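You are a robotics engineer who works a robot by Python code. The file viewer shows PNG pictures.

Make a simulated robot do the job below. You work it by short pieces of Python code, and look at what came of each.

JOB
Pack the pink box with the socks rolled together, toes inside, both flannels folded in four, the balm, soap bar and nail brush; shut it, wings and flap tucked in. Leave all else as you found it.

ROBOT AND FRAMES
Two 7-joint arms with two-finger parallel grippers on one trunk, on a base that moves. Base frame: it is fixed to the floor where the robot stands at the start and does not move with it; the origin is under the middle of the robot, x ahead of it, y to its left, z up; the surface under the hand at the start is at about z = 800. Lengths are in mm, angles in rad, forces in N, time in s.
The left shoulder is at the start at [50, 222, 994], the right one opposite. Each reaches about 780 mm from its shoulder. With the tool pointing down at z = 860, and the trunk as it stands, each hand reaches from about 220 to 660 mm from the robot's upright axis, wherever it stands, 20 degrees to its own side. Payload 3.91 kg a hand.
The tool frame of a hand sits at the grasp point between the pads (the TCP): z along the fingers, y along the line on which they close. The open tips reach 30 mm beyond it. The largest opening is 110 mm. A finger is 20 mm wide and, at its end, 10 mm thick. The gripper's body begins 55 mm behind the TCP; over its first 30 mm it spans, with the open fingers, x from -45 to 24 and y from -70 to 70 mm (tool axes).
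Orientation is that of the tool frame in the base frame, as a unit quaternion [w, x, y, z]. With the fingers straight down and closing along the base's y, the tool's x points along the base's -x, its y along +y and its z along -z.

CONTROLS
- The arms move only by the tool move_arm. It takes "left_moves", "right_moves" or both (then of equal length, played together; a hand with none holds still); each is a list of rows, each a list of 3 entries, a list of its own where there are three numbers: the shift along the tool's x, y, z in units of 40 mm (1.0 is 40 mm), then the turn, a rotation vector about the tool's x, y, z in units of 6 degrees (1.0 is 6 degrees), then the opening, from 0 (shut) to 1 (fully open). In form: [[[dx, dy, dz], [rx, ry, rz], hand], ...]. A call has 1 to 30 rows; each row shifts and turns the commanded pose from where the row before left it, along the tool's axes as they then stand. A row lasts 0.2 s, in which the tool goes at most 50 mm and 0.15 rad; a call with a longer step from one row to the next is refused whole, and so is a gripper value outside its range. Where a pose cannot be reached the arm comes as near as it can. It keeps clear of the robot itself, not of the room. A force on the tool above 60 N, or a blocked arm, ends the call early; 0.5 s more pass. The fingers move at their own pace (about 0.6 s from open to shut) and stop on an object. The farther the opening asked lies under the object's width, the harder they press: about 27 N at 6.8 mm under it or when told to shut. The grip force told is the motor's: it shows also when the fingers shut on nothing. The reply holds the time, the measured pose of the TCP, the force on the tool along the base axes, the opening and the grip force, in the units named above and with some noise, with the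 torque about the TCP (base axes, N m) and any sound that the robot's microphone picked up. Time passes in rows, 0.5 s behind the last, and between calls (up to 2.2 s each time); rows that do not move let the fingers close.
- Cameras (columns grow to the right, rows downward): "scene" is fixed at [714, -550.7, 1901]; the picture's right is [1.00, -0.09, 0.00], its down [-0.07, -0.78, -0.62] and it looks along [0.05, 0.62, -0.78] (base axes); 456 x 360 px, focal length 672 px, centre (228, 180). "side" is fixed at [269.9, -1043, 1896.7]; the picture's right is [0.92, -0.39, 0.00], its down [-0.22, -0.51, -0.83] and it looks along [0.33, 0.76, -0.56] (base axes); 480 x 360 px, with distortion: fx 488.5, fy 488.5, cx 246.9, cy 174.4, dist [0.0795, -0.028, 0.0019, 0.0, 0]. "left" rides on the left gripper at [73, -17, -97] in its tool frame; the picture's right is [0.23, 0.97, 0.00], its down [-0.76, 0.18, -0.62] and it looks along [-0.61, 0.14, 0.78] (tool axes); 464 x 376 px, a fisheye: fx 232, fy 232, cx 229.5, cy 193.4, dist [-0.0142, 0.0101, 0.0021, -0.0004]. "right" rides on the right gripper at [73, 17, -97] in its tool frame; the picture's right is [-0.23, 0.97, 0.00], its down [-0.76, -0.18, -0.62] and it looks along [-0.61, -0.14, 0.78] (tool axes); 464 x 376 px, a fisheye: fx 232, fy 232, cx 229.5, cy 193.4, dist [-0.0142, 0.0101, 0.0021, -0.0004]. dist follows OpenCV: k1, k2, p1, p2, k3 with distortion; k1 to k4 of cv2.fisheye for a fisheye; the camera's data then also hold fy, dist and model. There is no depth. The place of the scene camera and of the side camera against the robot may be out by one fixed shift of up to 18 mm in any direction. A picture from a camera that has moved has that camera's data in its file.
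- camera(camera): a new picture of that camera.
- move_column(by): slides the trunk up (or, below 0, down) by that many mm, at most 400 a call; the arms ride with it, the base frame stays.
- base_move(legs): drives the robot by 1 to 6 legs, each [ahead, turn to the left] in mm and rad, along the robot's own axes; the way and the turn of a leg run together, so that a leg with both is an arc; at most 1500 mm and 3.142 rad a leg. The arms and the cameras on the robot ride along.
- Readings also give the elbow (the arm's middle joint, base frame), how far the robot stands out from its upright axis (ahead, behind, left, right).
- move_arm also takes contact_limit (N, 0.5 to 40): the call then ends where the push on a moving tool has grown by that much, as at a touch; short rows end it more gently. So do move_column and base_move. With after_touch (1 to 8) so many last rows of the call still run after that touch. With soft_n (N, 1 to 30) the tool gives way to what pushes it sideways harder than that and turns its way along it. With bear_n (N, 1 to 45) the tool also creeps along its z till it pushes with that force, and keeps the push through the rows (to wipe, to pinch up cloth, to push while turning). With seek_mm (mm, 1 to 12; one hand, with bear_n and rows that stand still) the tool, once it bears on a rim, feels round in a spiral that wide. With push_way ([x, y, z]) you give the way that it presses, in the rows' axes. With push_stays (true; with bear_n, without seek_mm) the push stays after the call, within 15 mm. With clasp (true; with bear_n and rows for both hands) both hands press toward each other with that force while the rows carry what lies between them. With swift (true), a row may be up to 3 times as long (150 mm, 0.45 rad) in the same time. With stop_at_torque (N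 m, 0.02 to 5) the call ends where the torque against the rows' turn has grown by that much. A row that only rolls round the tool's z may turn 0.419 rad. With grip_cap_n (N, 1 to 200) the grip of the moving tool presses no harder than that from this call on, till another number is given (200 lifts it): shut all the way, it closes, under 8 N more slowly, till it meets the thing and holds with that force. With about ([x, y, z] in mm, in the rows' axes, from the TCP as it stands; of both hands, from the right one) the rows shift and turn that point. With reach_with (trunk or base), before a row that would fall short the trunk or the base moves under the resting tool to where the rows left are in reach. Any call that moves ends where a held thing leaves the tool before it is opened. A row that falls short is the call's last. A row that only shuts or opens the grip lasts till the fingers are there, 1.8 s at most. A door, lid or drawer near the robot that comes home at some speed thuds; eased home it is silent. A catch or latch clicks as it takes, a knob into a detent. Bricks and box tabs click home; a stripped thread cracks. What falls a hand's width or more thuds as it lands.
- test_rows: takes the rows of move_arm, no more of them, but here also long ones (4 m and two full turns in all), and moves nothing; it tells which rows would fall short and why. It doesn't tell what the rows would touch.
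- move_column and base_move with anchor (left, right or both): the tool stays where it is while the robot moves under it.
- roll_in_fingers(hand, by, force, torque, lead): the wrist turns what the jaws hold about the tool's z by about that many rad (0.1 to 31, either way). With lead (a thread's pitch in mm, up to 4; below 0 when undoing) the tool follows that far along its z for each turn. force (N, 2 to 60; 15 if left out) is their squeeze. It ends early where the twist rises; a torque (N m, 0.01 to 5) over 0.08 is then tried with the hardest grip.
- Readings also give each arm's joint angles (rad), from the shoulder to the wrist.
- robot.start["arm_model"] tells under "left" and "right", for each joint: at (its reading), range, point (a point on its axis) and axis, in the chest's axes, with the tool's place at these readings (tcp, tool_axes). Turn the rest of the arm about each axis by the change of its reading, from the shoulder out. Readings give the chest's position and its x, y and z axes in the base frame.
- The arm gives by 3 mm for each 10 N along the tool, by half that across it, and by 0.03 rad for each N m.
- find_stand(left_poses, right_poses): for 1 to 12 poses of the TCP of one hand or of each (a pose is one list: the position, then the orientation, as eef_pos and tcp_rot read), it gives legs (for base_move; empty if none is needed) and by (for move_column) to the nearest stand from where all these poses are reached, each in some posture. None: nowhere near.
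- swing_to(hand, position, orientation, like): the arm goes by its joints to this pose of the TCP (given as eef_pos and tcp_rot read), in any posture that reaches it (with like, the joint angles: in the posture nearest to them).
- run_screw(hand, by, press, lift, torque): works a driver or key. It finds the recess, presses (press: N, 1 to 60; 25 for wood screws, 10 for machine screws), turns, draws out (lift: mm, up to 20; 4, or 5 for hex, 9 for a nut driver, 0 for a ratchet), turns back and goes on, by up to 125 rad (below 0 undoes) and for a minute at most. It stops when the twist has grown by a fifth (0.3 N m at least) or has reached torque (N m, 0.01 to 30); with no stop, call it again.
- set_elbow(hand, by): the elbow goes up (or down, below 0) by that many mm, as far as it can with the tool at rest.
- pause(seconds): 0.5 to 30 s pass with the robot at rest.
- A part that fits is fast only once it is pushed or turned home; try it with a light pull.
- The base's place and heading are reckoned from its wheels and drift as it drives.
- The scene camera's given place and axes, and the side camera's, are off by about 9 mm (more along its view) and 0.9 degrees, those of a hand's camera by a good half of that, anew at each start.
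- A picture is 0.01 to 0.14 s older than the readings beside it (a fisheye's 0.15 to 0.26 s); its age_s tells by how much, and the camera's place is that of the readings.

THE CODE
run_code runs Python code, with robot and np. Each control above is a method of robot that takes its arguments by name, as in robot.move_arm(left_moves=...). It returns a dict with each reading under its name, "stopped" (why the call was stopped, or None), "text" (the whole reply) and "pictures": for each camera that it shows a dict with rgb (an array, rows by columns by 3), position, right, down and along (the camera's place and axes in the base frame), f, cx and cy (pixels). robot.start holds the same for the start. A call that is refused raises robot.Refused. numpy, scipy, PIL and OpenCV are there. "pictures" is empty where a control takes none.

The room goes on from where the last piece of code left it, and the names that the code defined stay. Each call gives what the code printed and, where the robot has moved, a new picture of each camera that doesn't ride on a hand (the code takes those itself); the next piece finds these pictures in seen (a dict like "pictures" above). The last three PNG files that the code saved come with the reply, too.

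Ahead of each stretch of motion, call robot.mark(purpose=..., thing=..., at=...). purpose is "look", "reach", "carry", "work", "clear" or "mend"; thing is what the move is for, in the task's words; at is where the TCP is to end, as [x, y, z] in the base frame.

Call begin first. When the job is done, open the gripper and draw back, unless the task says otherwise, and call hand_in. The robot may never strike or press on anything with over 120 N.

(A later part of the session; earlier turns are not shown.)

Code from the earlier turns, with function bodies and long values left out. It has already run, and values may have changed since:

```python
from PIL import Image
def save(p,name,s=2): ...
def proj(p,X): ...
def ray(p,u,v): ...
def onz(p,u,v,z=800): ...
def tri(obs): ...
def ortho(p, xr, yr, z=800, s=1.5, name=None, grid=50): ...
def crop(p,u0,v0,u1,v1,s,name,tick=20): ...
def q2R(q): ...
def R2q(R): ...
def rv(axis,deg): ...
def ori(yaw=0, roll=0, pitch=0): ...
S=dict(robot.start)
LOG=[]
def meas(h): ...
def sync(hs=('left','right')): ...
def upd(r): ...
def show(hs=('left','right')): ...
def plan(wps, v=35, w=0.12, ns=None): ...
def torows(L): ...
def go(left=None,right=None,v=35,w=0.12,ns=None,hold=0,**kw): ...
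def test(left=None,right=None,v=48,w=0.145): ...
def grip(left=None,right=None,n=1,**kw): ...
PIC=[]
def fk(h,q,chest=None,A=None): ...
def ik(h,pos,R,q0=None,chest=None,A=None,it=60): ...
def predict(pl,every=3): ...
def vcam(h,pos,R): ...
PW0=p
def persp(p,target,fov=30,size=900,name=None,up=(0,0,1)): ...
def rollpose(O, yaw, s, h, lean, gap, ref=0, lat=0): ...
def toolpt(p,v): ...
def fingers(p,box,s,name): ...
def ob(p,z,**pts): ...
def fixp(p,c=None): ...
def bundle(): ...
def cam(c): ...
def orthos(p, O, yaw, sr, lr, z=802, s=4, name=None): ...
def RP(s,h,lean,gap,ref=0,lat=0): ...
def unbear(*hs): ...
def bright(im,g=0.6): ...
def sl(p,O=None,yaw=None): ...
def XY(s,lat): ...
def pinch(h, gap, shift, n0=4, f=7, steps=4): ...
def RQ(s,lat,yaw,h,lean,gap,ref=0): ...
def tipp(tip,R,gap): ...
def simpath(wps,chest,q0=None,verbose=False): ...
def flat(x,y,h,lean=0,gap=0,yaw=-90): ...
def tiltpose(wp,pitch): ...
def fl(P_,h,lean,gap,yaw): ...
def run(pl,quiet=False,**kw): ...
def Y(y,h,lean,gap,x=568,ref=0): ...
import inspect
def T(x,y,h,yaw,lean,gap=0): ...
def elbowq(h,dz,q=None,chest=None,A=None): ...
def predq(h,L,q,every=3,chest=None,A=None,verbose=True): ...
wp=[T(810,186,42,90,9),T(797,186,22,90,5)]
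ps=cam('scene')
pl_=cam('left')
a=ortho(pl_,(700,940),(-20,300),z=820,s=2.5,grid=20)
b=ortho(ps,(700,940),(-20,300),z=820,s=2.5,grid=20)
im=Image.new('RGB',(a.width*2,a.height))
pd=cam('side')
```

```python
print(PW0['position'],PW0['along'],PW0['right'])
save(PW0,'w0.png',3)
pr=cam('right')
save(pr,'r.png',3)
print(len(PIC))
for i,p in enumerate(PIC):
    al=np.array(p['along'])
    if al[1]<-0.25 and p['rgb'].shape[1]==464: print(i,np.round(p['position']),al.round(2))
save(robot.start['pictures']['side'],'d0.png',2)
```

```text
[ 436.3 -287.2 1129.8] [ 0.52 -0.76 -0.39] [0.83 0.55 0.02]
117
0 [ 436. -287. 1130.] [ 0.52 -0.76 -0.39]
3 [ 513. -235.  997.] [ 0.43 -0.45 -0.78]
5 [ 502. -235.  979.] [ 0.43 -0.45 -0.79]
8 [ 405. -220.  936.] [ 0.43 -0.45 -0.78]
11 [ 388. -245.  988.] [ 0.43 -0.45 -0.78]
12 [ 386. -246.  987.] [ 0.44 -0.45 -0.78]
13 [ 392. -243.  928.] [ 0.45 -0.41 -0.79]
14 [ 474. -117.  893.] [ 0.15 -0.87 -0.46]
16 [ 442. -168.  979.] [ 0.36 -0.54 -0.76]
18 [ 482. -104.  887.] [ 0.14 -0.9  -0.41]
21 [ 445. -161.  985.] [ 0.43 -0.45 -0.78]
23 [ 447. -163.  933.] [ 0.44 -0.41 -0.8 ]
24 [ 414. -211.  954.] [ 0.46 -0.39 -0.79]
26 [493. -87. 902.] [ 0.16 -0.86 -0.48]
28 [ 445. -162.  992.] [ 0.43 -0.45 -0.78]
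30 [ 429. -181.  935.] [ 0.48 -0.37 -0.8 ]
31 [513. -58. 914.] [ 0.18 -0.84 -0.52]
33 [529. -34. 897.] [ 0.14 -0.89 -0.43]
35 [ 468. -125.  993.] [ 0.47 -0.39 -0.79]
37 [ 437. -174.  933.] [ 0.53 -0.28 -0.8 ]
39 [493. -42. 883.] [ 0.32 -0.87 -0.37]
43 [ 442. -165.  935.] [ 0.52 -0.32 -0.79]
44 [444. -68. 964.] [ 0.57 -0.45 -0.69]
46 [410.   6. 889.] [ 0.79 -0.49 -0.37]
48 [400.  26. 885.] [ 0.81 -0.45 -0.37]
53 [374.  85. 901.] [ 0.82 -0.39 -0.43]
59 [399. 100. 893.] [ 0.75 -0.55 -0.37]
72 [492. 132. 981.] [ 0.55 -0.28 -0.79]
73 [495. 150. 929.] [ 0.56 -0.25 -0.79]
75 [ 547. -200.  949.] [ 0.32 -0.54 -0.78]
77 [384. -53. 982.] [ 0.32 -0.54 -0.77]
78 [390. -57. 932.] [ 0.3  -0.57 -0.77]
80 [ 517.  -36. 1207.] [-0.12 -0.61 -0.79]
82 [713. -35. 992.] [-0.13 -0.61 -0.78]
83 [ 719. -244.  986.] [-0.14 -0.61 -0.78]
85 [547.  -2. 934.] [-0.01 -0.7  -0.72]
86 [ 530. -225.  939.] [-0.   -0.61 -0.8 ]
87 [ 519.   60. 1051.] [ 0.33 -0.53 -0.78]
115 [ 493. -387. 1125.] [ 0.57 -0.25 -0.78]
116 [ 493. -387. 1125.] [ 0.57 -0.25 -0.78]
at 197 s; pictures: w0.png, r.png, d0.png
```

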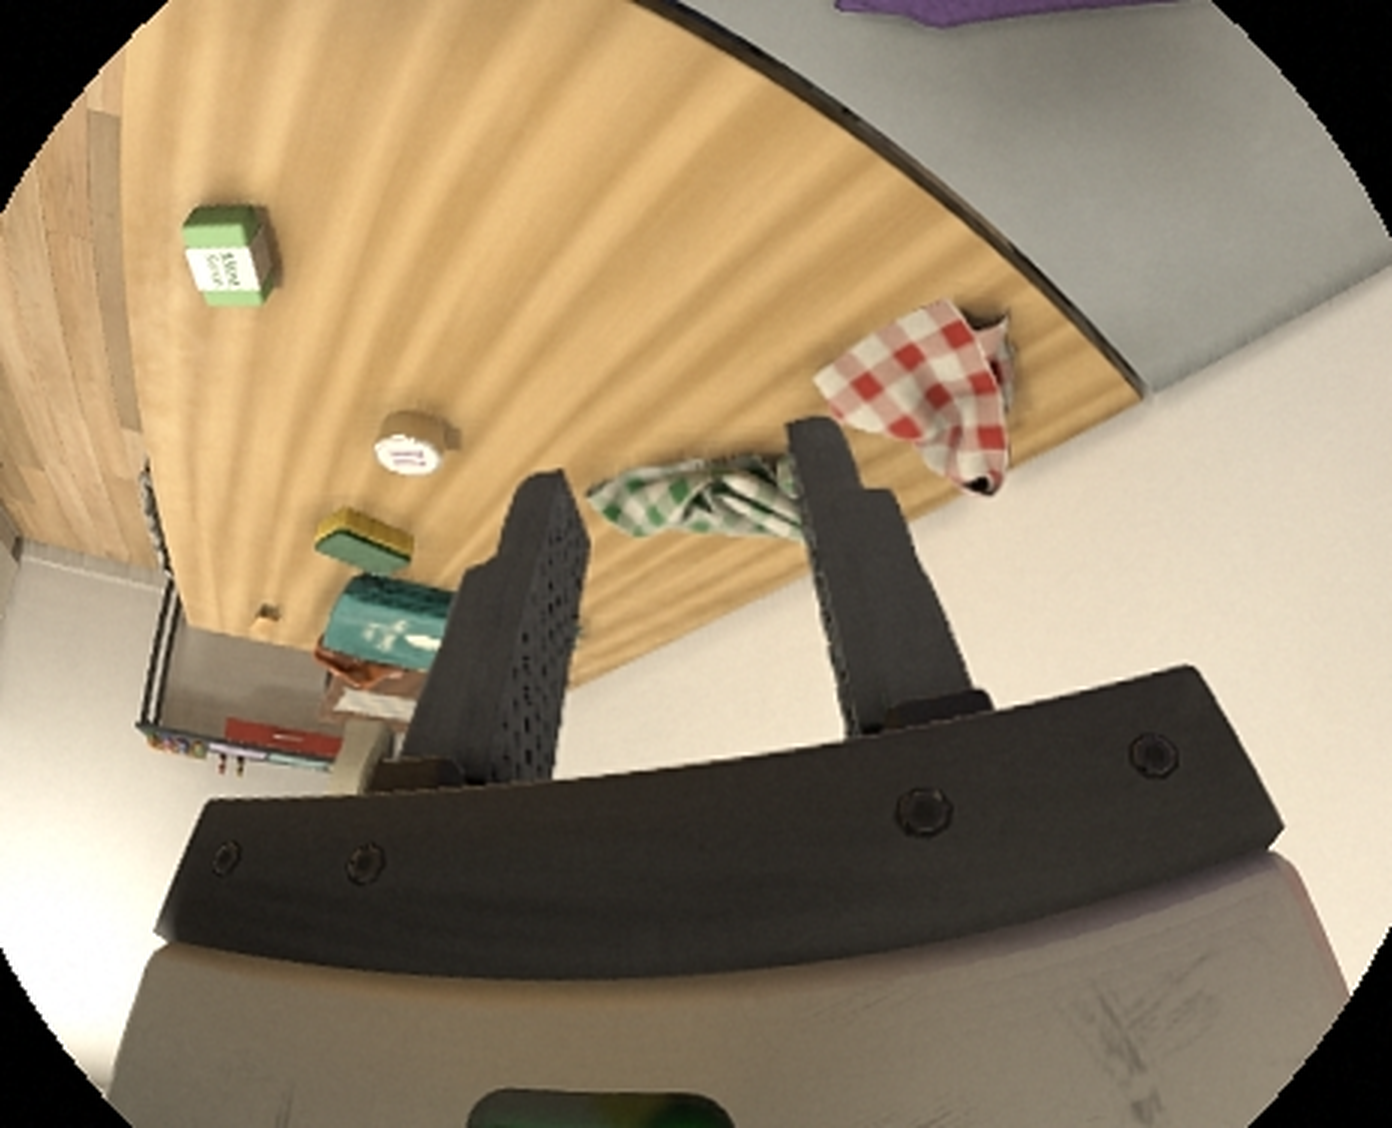

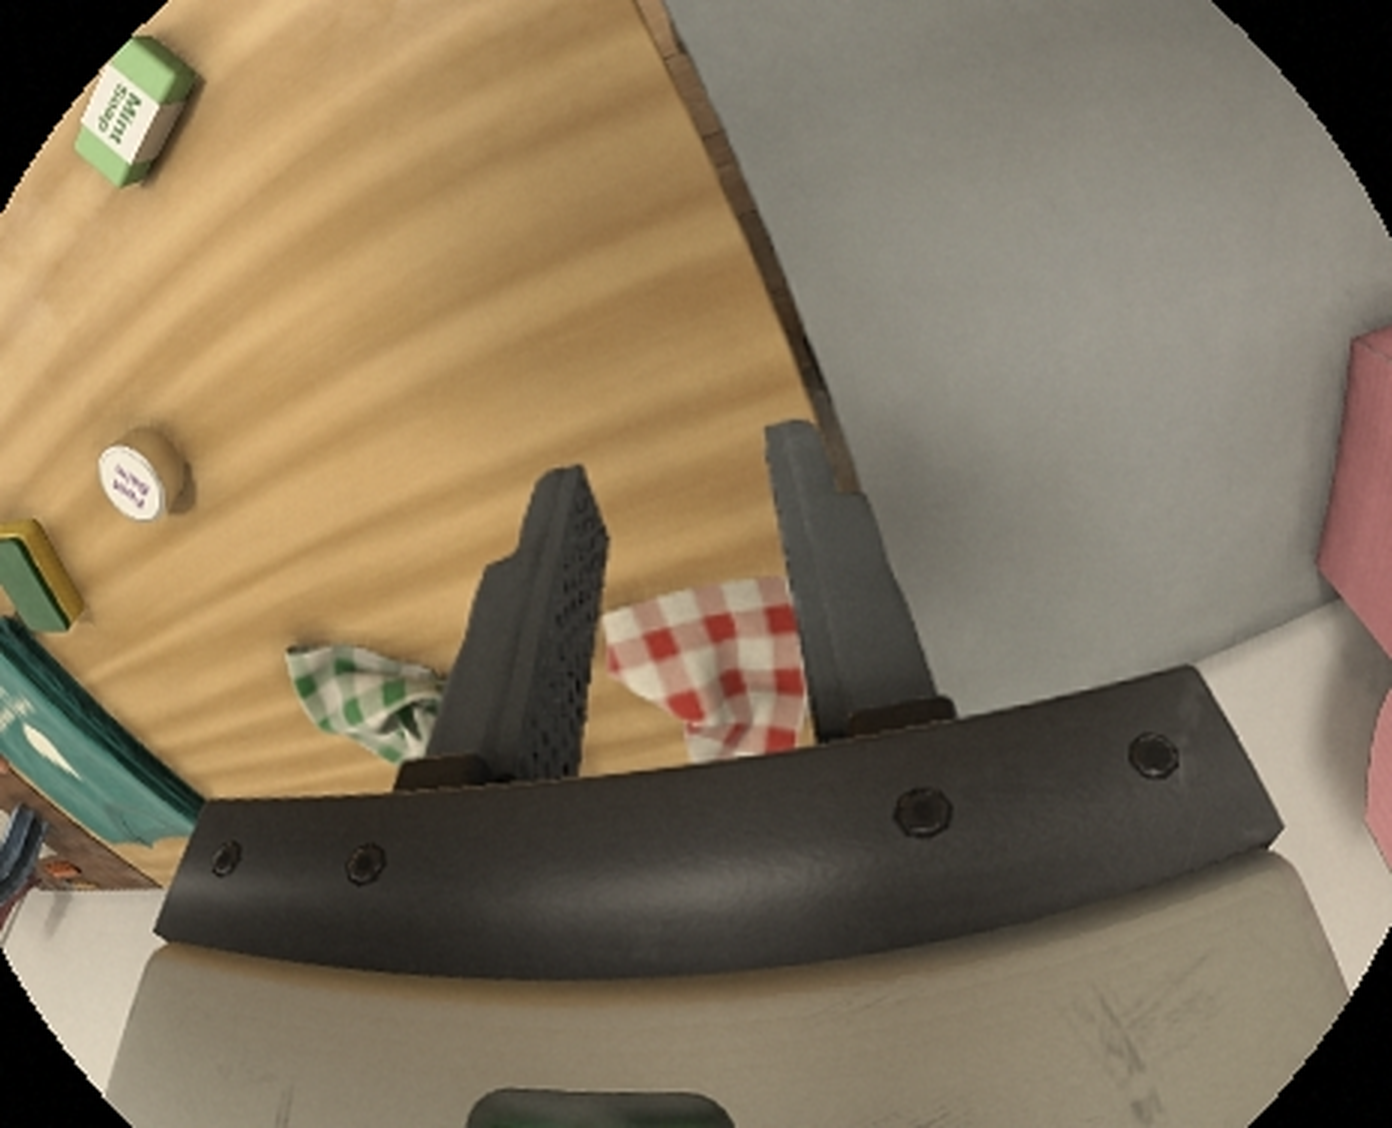

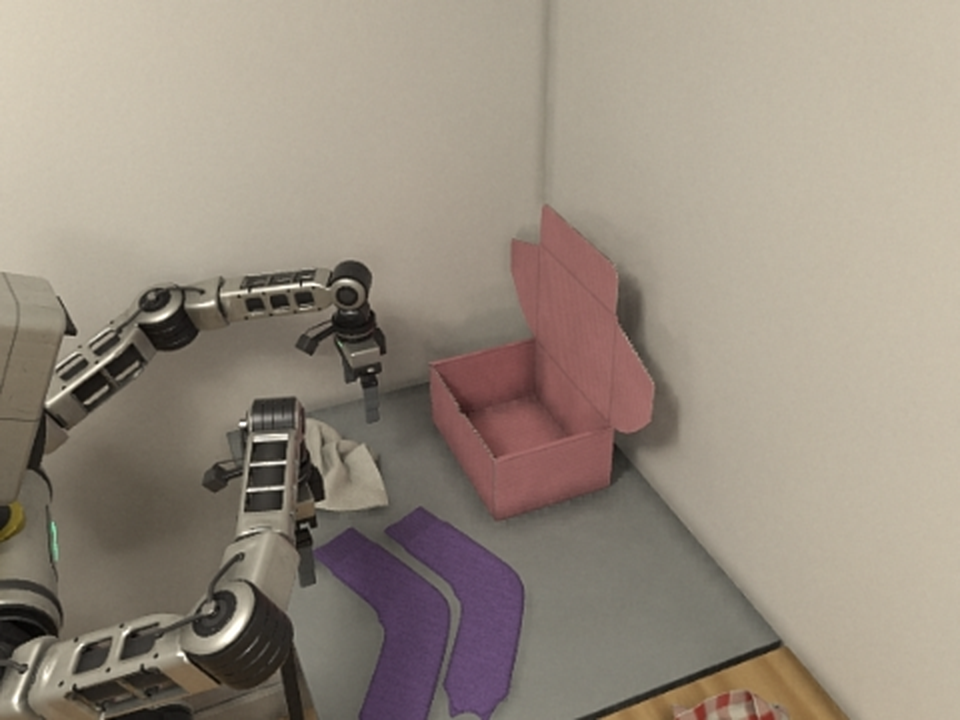

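```python
for i,p in enumerate(PIC):
    al=np.array(p['along'])
    if al[0]<0.0 and p['rgb'].shape[1]==464: print(i,np.round(p['position']),al.round(2))
save(PIC[80],'a.png',3); save(PIC[82],'b.png',3)
```

```text
80 [ 517.  -36. 1207.] [-0.12 -0.61 -0.79]
82 [713. -35. 992.] [-0.13 -0.61 -0.78]
83 [ 719. -244.  986.] [-0.14 -0.61 -0.78]
85 [547.  -2. 934.] [-0.01 -0.7  -0.72]
86 [ 530. -225.  939.] [-0.   -0.61 -0.8 ]
109 [804. 115. 957.] [-0.07  0.61 -0.79]
111 [ 786.   87. 1132.] [-0.04  0.62 -0.78]
113 [ 786.   87. 1132.] [-0.04  0.62 -0.78]
at 197 s; pictures: a.png, b.png
```

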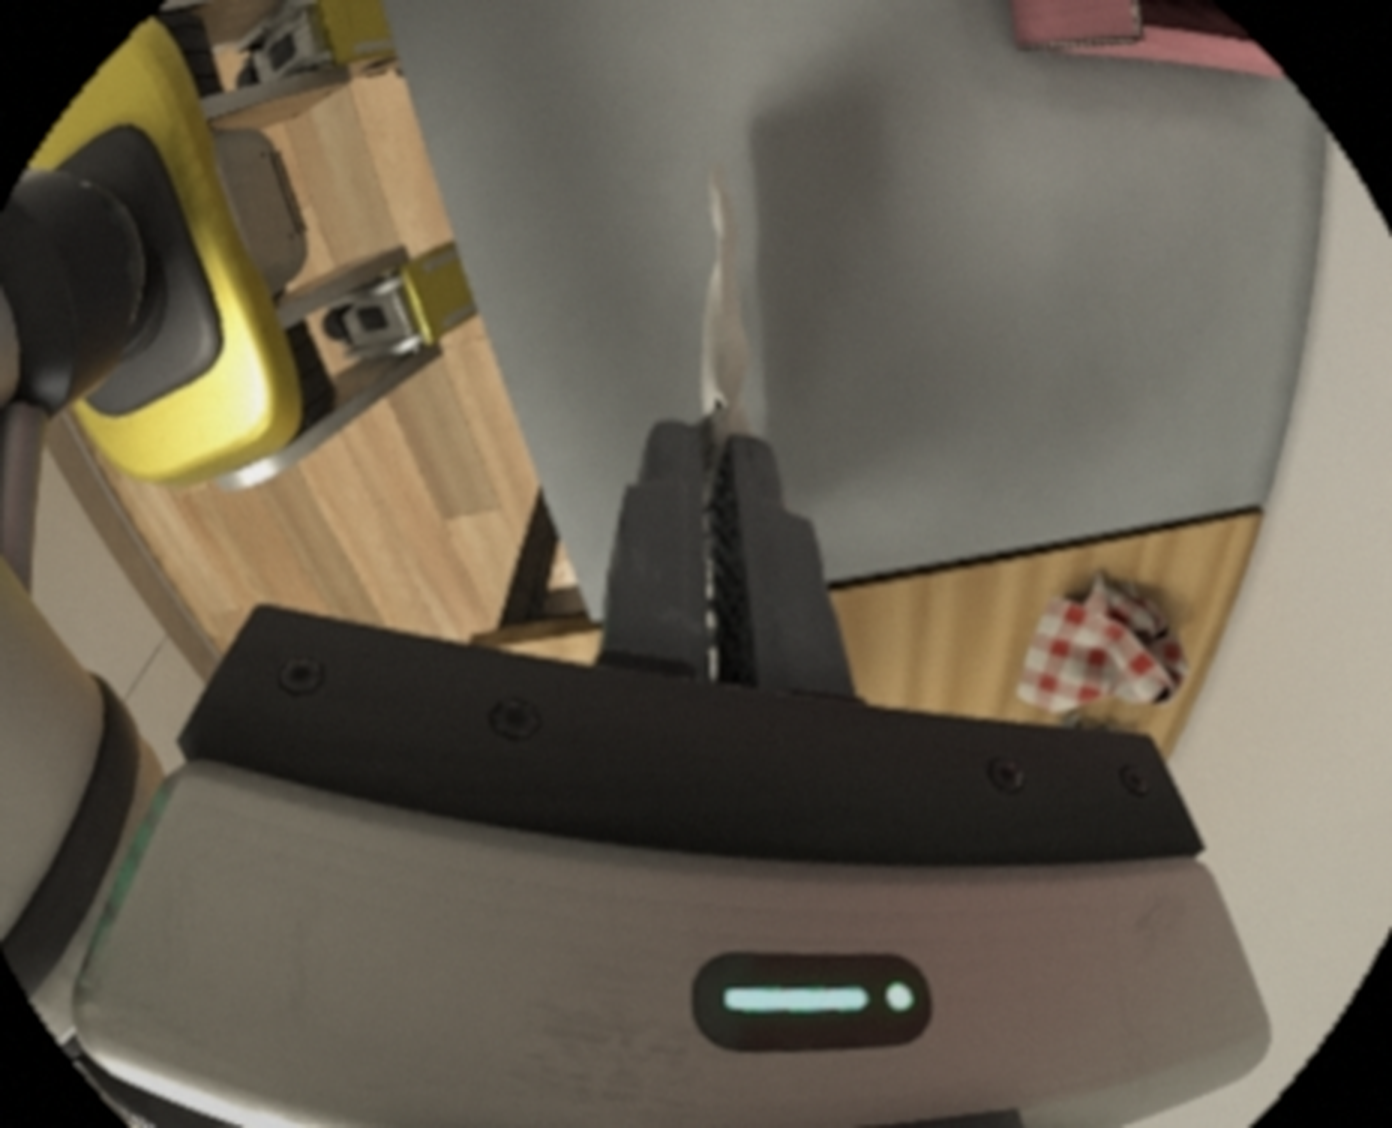

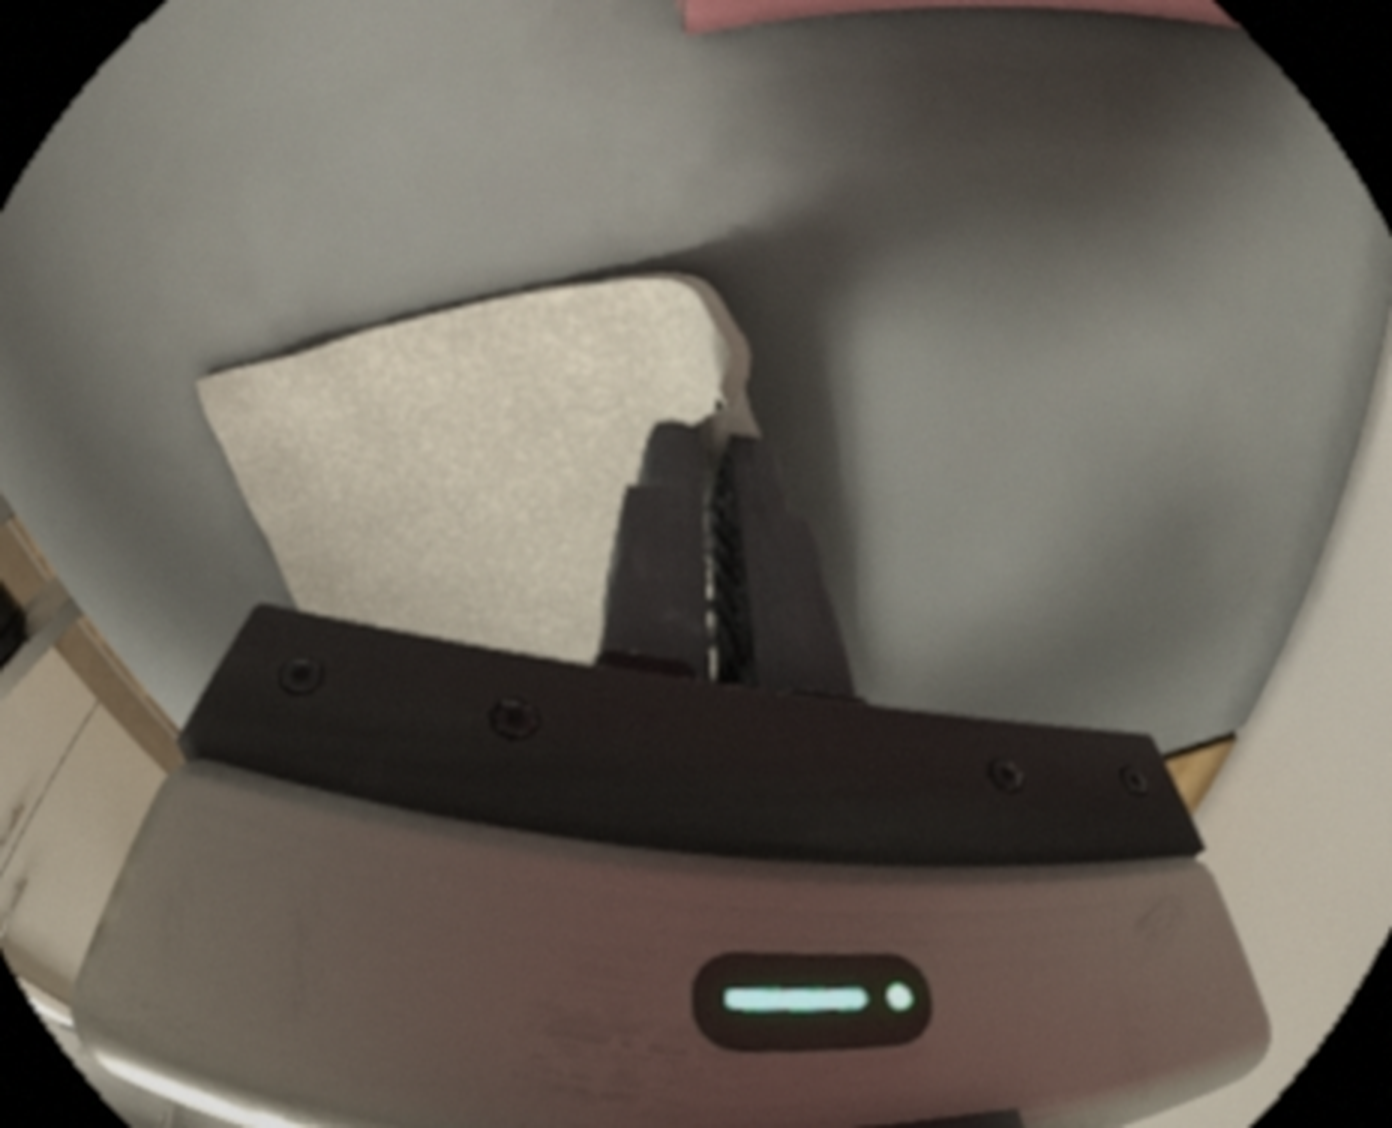

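```python
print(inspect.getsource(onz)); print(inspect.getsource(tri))
p=PIC[80]
for uv in [(75,425),(150,545),(225,665)]: print(onz(p,(uv[0]/3,uv[1]/3),0))
p=PIC[82]
for uv in [(20,520),(90,625),(180,735)]: print(onz(p,(uv[0]/3,uv[1]/3),0))
p=PW0
for uv in [(15,560),(90,575),(165,590),(0,520)]: print('w',onz(p,(uv[0]/3,uv[1]/3),0))
for uv in [(188,622),(310,648),(150,470),(122,180)]: print('t',onz(p,(uv[0]/3,uv[1]/3),800))
persp(PW0,(300,-1700,700),fov=60,size=1100,name='a.png')
persp(PIC[82],(-1000,-500,500),fov=70,size=900,name='b.png')
```

```text
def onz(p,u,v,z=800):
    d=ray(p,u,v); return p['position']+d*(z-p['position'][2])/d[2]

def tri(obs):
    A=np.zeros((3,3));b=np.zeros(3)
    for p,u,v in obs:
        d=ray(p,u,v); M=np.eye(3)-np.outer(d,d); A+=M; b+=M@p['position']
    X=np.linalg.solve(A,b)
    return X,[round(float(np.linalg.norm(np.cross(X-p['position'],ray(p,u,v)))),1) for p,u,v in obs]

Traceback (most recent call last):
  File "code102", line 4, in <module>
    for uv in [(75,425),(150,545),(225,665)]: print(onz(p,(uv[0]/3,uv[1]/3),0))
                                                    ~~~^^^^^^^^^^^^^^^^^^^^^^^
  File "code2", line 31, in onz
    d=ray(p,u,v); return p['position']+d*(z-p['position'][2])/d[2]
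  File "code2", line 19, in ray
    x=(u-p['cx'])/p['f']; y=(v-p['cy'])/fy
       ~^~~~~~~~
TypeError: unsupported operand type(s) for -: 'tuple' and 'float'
at 197 s; pictures: none, as the robot has not moved
```

```python
p=PIC[80]
for uv in [(75,425),(150,545),(225,665)]: print(onz(p,uv[0]/3,uv[1]/3,0))
p=PIC[82]
for uv in [(20,520),(90,625),(180,735)]: print(onz(p,uv[0]/3,uv[1]/3,0))
p=PW0
for uv in [(15,560),(90,575),(165,590),(0,520)]: print('w',onz(p,uv[0]/3,uv[1]/3,0))
for uv in [(188,622),(310,648),(150,470),(122,180)]: print('t',onz(p,uv[0]/3,uv[1]/3,800))
persp(PW0,(300,-1700,700),fov=60,size=1100,name='a.png')
persp(PIC[82],(-1000,-500,500),fov=70,size=900,name='b.png')
```

```text
[-1058.83  -161.23     0.  ]
[-1039.61  -547.1      0.  ]
[-1073.23  -987.68     0.  ]
[-1016.21  -256.98     0.  ]
[-1033.97  -603.83     0.  ]
[-1043.04 -1045.28     0.  ]
w [-1311.95 -4111.12     0.  ]
w [ -796.95 -4043.82     0.  ]
w [ -329.24 -3996.75     0.  ]
w [-1206.22 -3538.19     0.  ]
t [  237.15 -1524.6    800.  ]
t [  468.45 -1528.89   800.  ]
t [ 240.48 -974.18  800.  ]
t [ 244.46 -596.46  800.  ]
at 197 s; pictures: a.png, b.png
```

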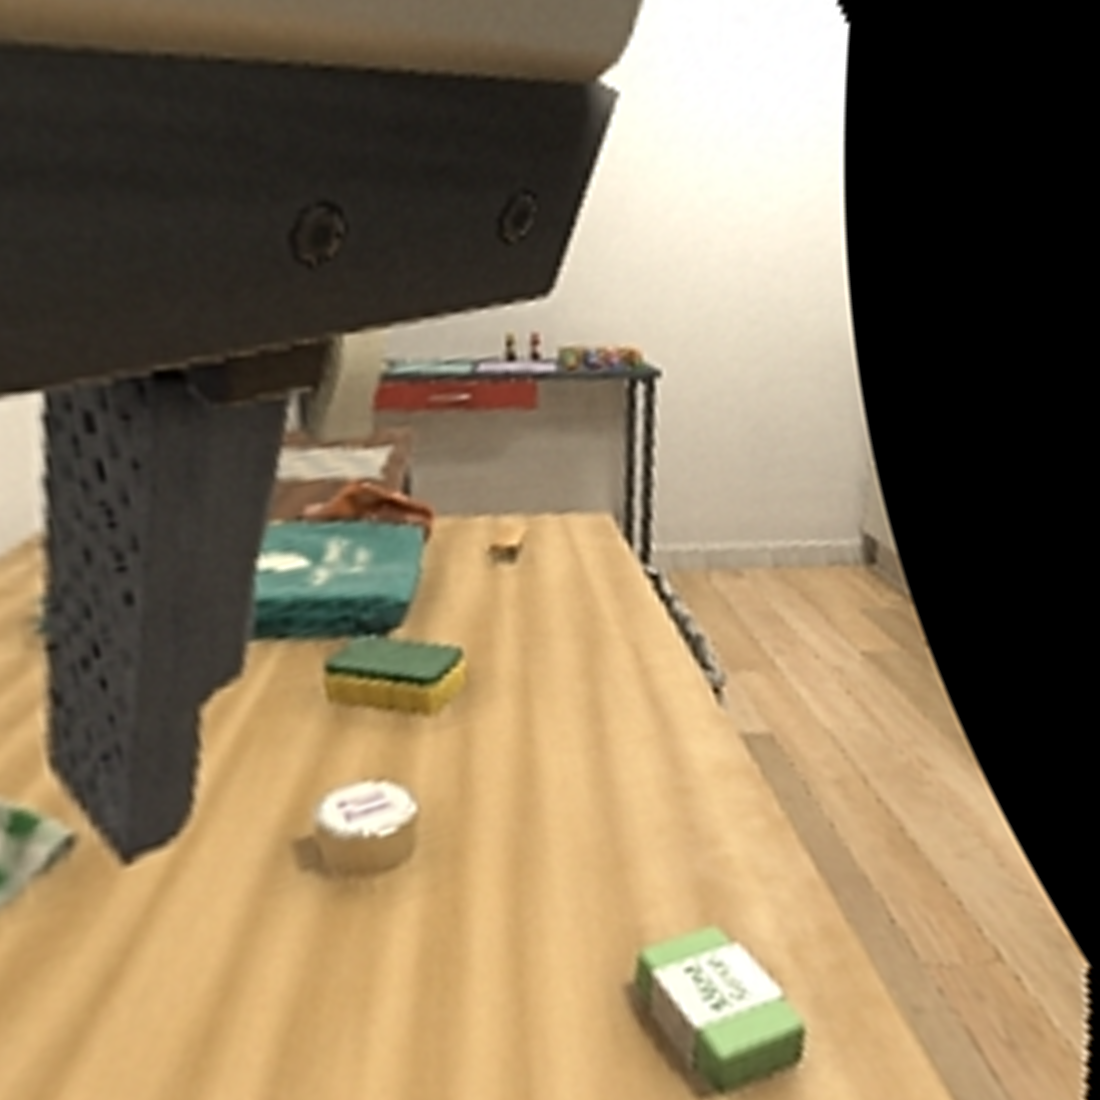

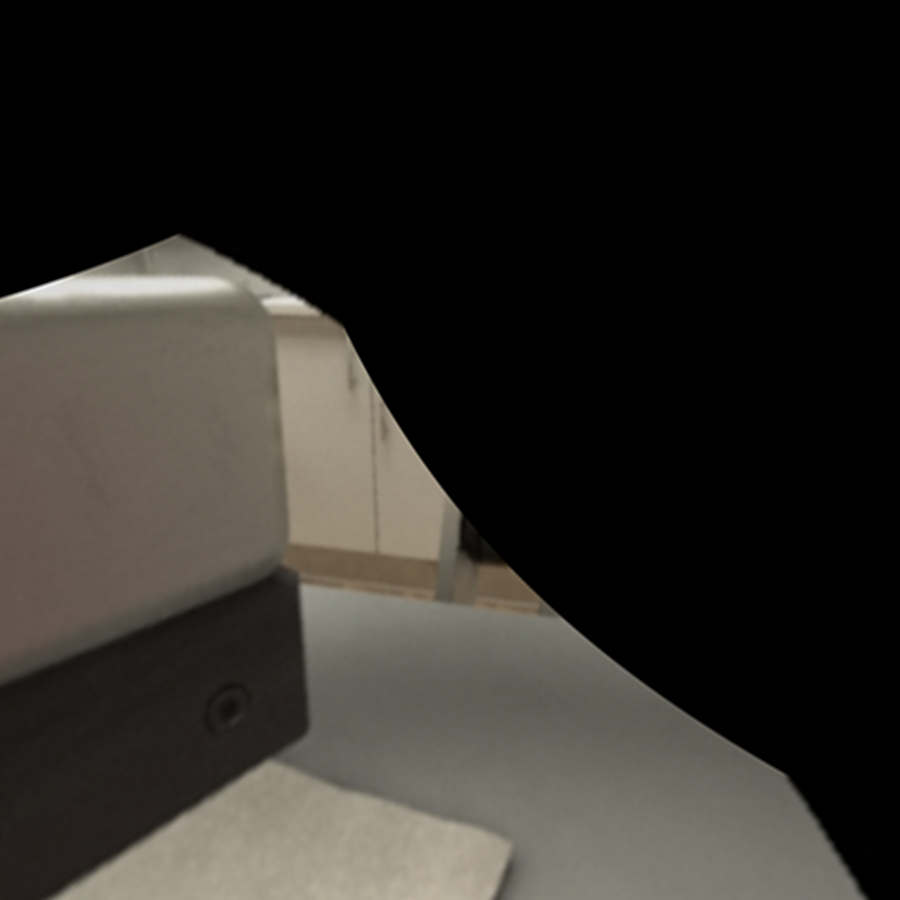

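```python
def base(legs,**kw):
    r=robot.base_move(legs=legs,**kw); upd(r); sync(); print('base',S['robot x, y, heading'],'stopped',S['stopped'],'out',S['stands out']); return r
def B(x,y,z):
    bx,by,hd=S['robot x, y, heading']; return np.array([bx+x*np.cos(hd)-y*np.sin(hd),by+x*np.sin(hd)+y*np.cos(hd),z])
def hdg(): return np.degrees(S['robot x, y, heading'][2])
robot.mark(purpose='reach',thing='second flannel and nail brush',at=[520,-1480,840])
base([[-400,0],[0,-np.pi/2]])
H=hdg()
L=[(B(470,190,1080),ori(H+10,0,28),0.5)]; Rr=[(B(470,-200,1080),ori(H,0,28),0.36)]
pl=plan({'left':L,'right':Rr},40,0.14); predict(pl,5)
```

```text
base [-37.1, 0.1, 0.006] stopped stopped in leg 1: the robot was blocked (the scanner: something stands in the base's way); the commanded pose is now the measured one out [590.0, 290.0, 380.0, 580.0]
left 0 q [ 1.09  0.35 -0.77  1.32  0.92 -1.99  2.05] e 0.001 elb [ 273.  313. 1116.] wr [ 498.  165. 1221.]
left 5 q [ 1.09  0.53 -0.9   1.72  0.91 -1.96  1.65] e 0.000 elb [ 255.  361. 1125.] wr [ 422.  156. 1239.]
left 10 q [ 1.1   0.75 -0.96  2.07  0.89 -1.82  1.2 ] e 0.000 elb [ 222.  416. 1141.] wr [ 344.  177. 1248.]
right 0 q [ 1.83  1.66 -1.86  2.09 -1.61  1.55 -2.54] e 0.000 elb [  11. -518. 1228.] wr [ 281. -415. 1220.]
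right 5 q [ 1.84  1.34 -1.85  2.18 -1.72  1.37 -2.2 ] e 0.000 elb [ 104. -505. 1253.] wr [ 312. -304. 1240.]
right 10 q [ 1.81  0.94 -1.81  2.09 -1.93  1.27 -1.92] e 0.000 elb [ 205. -448. 1277.] wr [ 345. -198. 1248.]
at 203 s; pictures: scene, side
```

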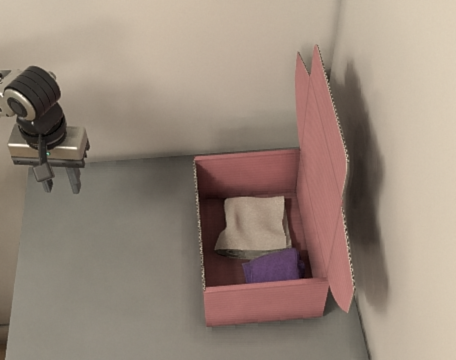

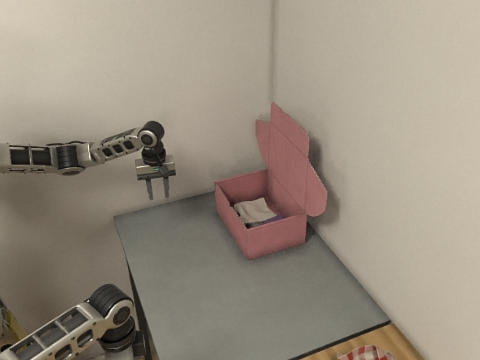

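```python
print(LOG[-1]['text'])
pl_=cam('left'); pr=cam('right'); save(pl_,'l.png',3); save(pr,'r.png',3)
```

```text
t: 203.2
left_eef_pos: [497.0, 165.0, 1031.2]
left_tcp_rot: [-0.001, -0.648, 0.762, 0.001]
left_force: [-1.3, 0.6, 1.4]
left_torque: [-0.09, -0.21, -0.05]
left_finger_gap: 36.4
left_grasp_force: 0.0
left_joint angles: [1.068, 0.325, -0.726, 1.321, 0.88, -2.011, 2.032]
left_elbow: [272.0, 308.0, 1111.0]
right_eef_pos: [281.3, -416.1, 1030.5]
right_tcp_rot: [0.001, 0.085, 0.996, -0.002]
right_force: [0.1, -0.3, -0.8]
right_torque: [0.19, -0.02, -0.25]
right_finger_gap: 35.2
right_grasp_force: 0.0
right_joint angles: [1.826, 1.663, -1.862, 2.089, -1.614, 1.548, -2.538]
right_elbow: [11.0, -518.0, 1228.0]
trunk travel left (down, up): [-477.0, 5.0]
robot x, y, heading: [-37.1, 0.1, 0.006]
stands out: [590.0, 290.0, 380.0, 580.0]
chest position: [-34.5, 1.6, 1235.3]
chest axes: [[1.0, 0.0048, 0.0], [-0.0048, 1.0, 0.0], [0.0, 0.0, 1.0]]
stops so far: 1
stopped in leg 1: the robot was blocked (the scanner: something stands in the base's way); the commanded pose is now the measured one
at 203 s; pictures: l.png, r.png
```

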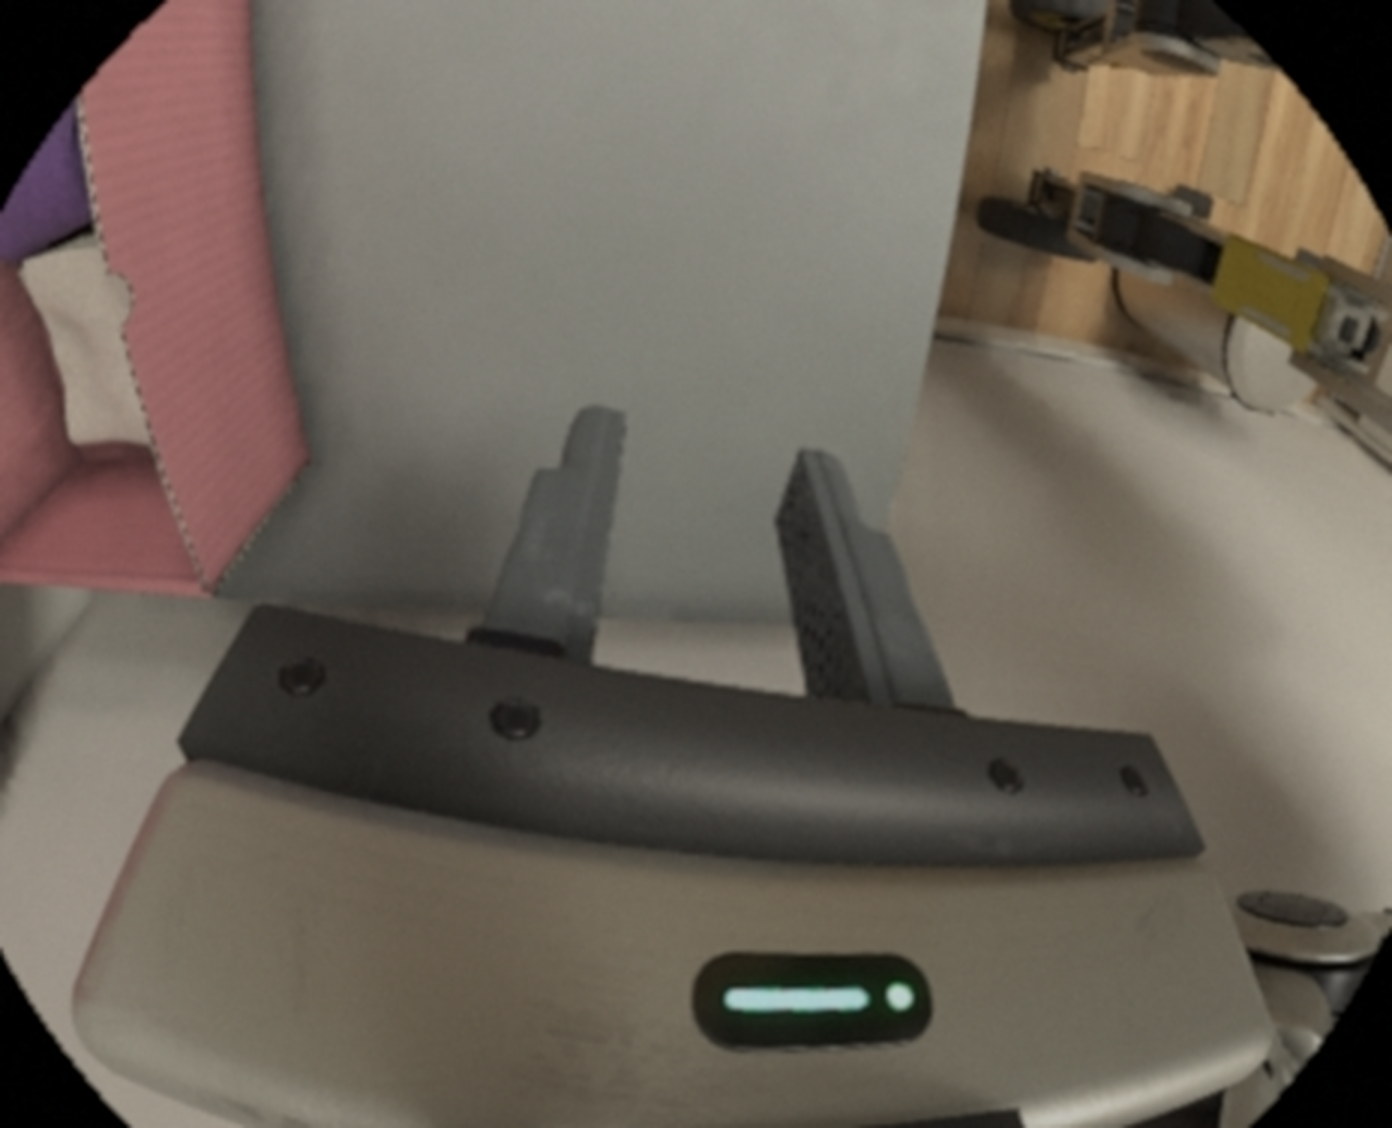

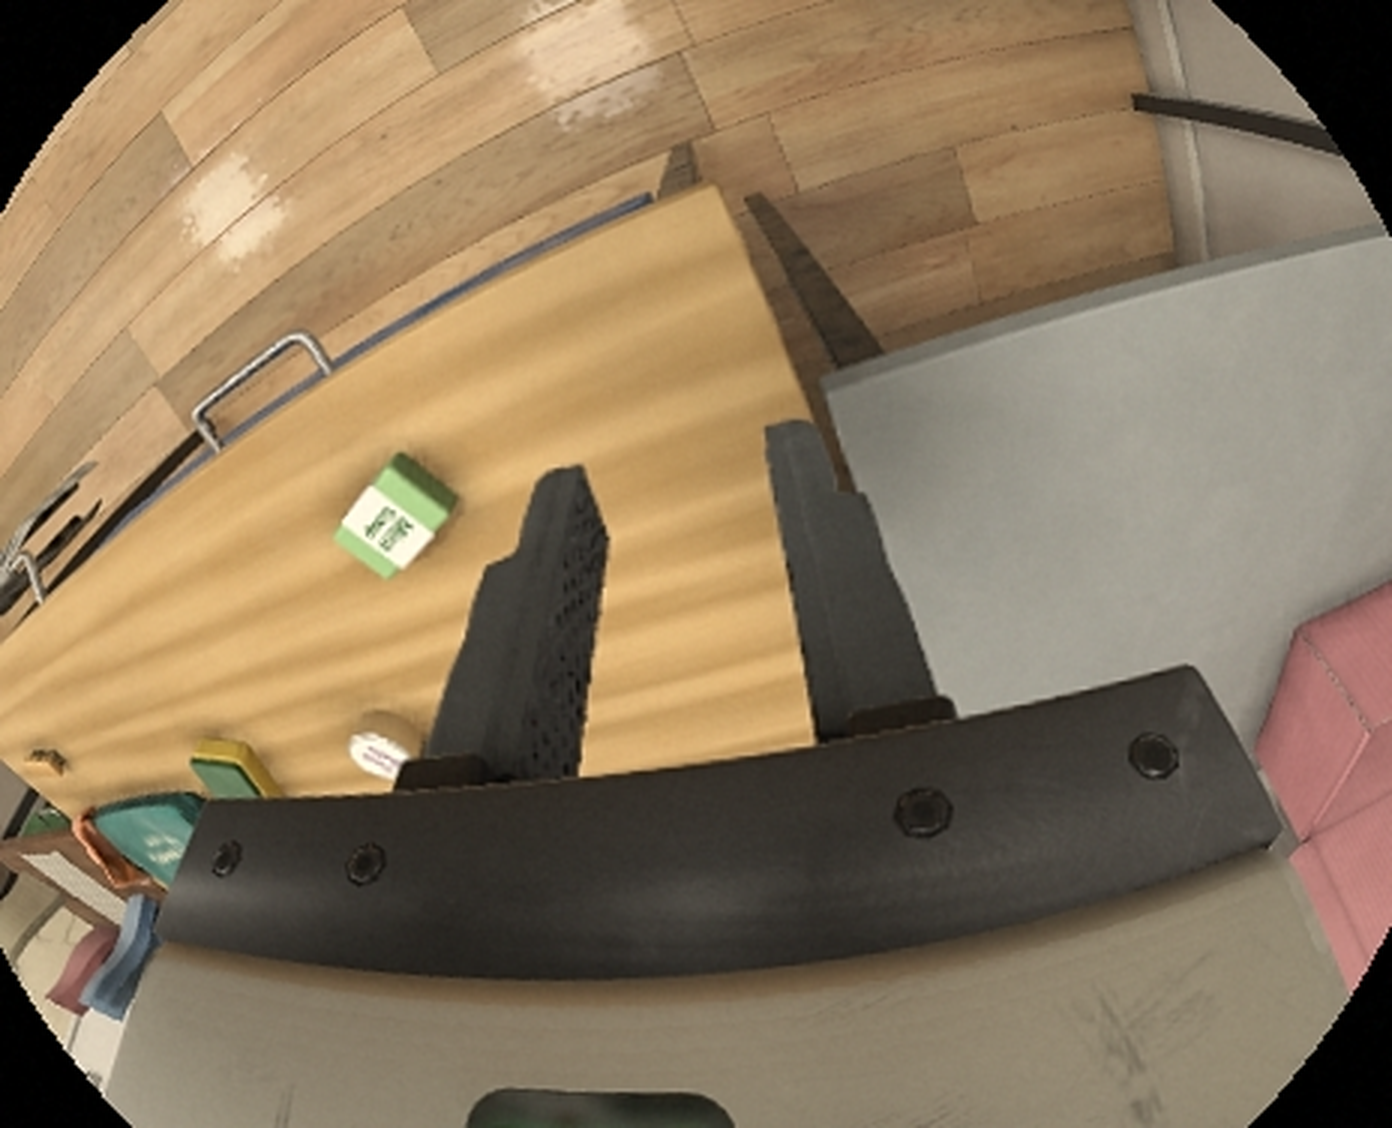

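```python
for n,uv,z in [('binbase',(1113,275),0),('binbase',(1120,305),0),('binbase',(1135,325),0),('wheelF',(1010,215),90),('wheelF front',(978,215),90),('wheelR',(1190,200),90),('wheelFR',(1045,10),90),('skirt',(950,322),0),('skirt',(1100,348),0)]:
    print(n,onz(pl_,uv[0]/3,uv[1]/3,z).round())
for z in (280,330,400): print(z,[onz(pl_,u/3,v/3,z).round() for u,v in [(1228,350),(1275,410),(1320,370)]])
a=ortho(pl_,(-900,400),(-400,500),z=0,s=0.8,grid=100,name='a.png')
persp(pl_,(-350,250,200),fov=50,size=900,name='b.png')
for n,uv,z in [('handle',(295,338),740),('handle',(198,412),740),('leg',(682,145),0),('leg2',(752,197),0),('leg3',(1135,102),0),('skirt',(1135,30),0),('skirt',(1172,260),0),('chair',(90,467),30),('chair',(95,505),30),('corner',(712,185),800)]:
    print(n,onz(pr,uv[0]/3,uv[1]/3,z).round())
persp(pr,(300,-1700,500),fov=60,size=1000,name='c.png')
```

```text
binbase [-290.  240.    0.]
binbase [-324.  293.    0.]
binbase [-373.  324.    0.]
wheelF [ -7. 173.  90.]
wheelF front [ 47. 184.  90.]
wheelR [-352.   55.   90.]
wheelFR [ -12. -172.   90.]
skirt [ 20. 392.   0.]
skirt [-306.  387.    0.]
280 [array([-359.,  264.,  280.]), array([-530.,  341.,  280.]), array([-612.,  245.,  280.])]
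330 [array([-308.,  254.,  330.]), array([-469.,  327.,  330.]), array([-546.,  236.,  330.])]
400 [array([-238.,  240.,  400.]), array([-384.,  306.,  400.]), array([-455.,  223.,  400.])]
handle [ 219. -659.  740.]
handle [ 219. -769.  740.]
leg [ 255. -419.    0.]
leg2 [ 374. -352.    0.]
leg3 [384. 349.   0.]
skirt [258. 386.   0.]
skirt [688. 374.   0.]
chair [  151. -1905.    30.]
chair [  230. -1989.    30.]
corner [ 249. -389.  800.]
at 203 s; pictures: a.png, b.png, c.png
```

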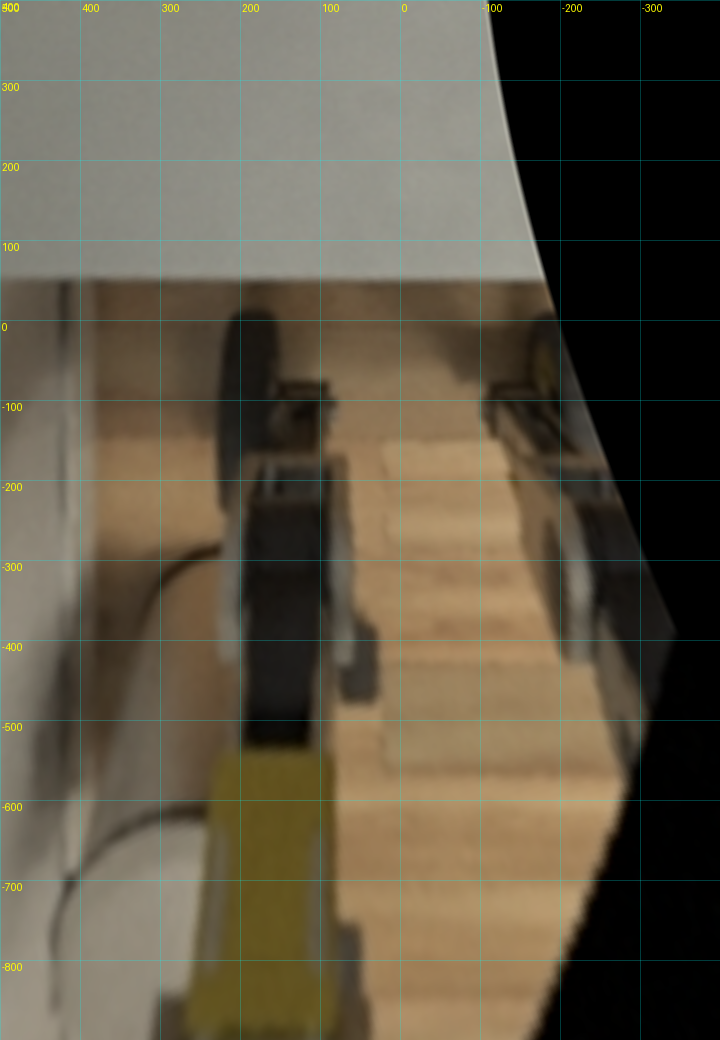

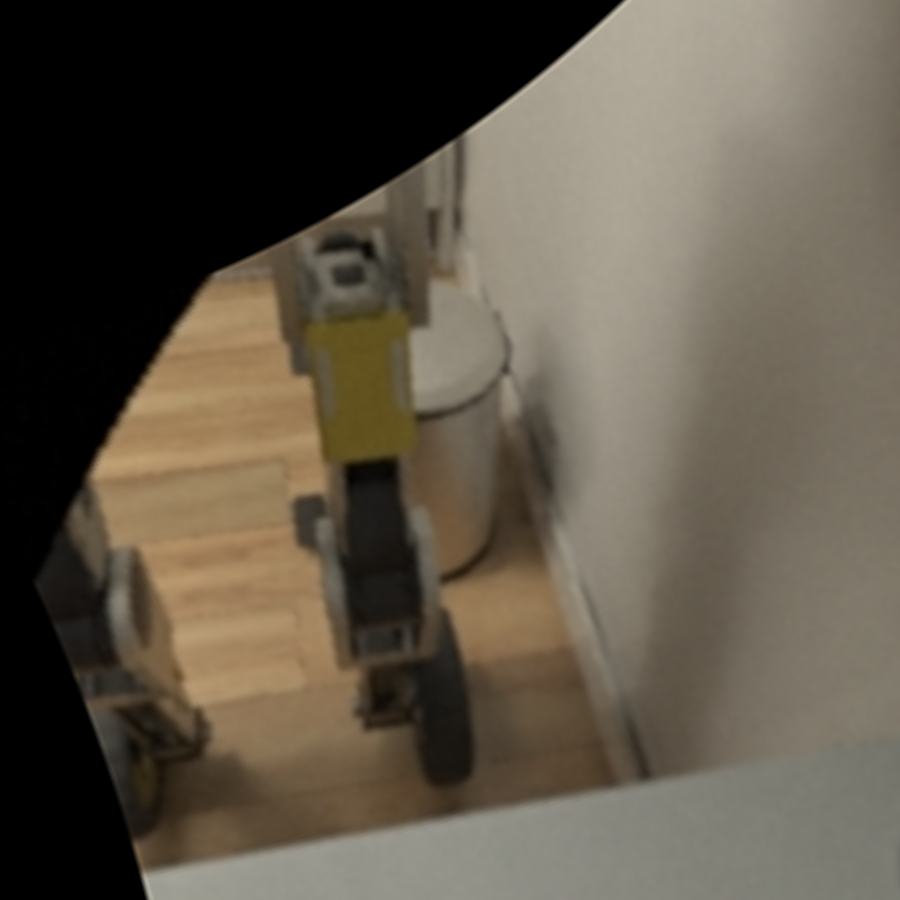

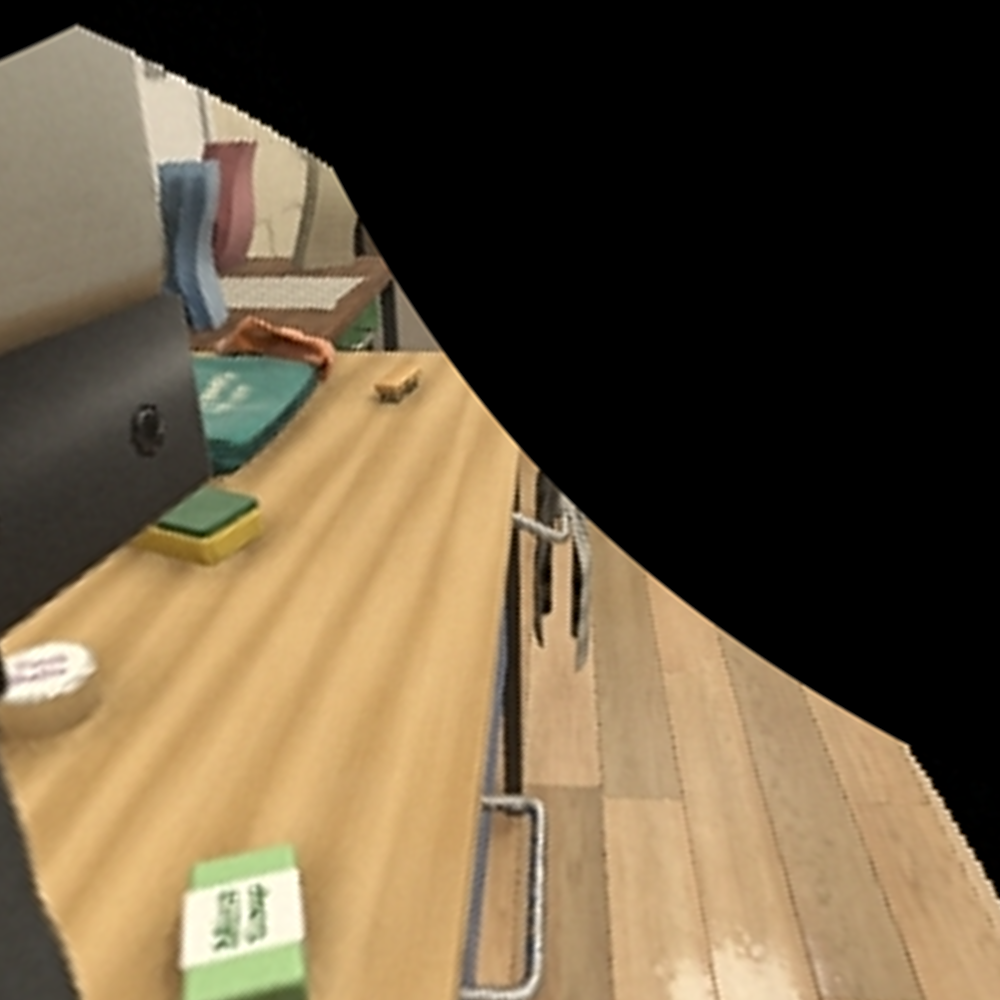

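```python
r=base([[0,np.radians(-99)]])
if not r['stopped']:
    H=hdg()
    L=[(B(480,190,1070),ori(H+15,0,28),0.5)]; Rr=[(B(480,-200,1070),ori(H,0,28),0.36)]
    go(left=L,right=Rr,v=42,w=0.14)
    save(cam('left'),'l.png',3); save(cam('right'),'r.png',3)
```

```text
base [-32.8, -0.0, -1.699] stopped None out [590.0, 290.0, 380.0, 580.0]
left p [  93.8 -500.1 1070.4] err [-0.47  0.25  0.4 ] 0.3deg F [0.4, 1.7, 0.4] gap 55.2 gF 0.1 
   q [ 1.28  0.79 -1.21  2.    0.96 -1.7   1.34] elb [348.0, -316.0, 1178.0]
right p [-292.3 -450.4 1069.8] err [ 0.23  0.09 -0.2 ] 0.3deg F [0.4, 0.9, 1.1] gap 38.2 gF 0.0 
   q [ 1.76  0.9  -1.79  2.03 -1.96  1.26 -1.93] elb [-507.0, -185.0, 1269.0]
t 210.1 stopped None out [510.0, 290.0, 490.0, 510.0] chest [-34.6, 1.7, 1234.8] {"left joints allow a turn about the tool's z of": [4.538, -1.92], "right joints allow a turn about the tool's z of": [5.061, -1.047], 'stops so far': 1}
at 210 s; pictures: scene, side, l.png, r.png
```

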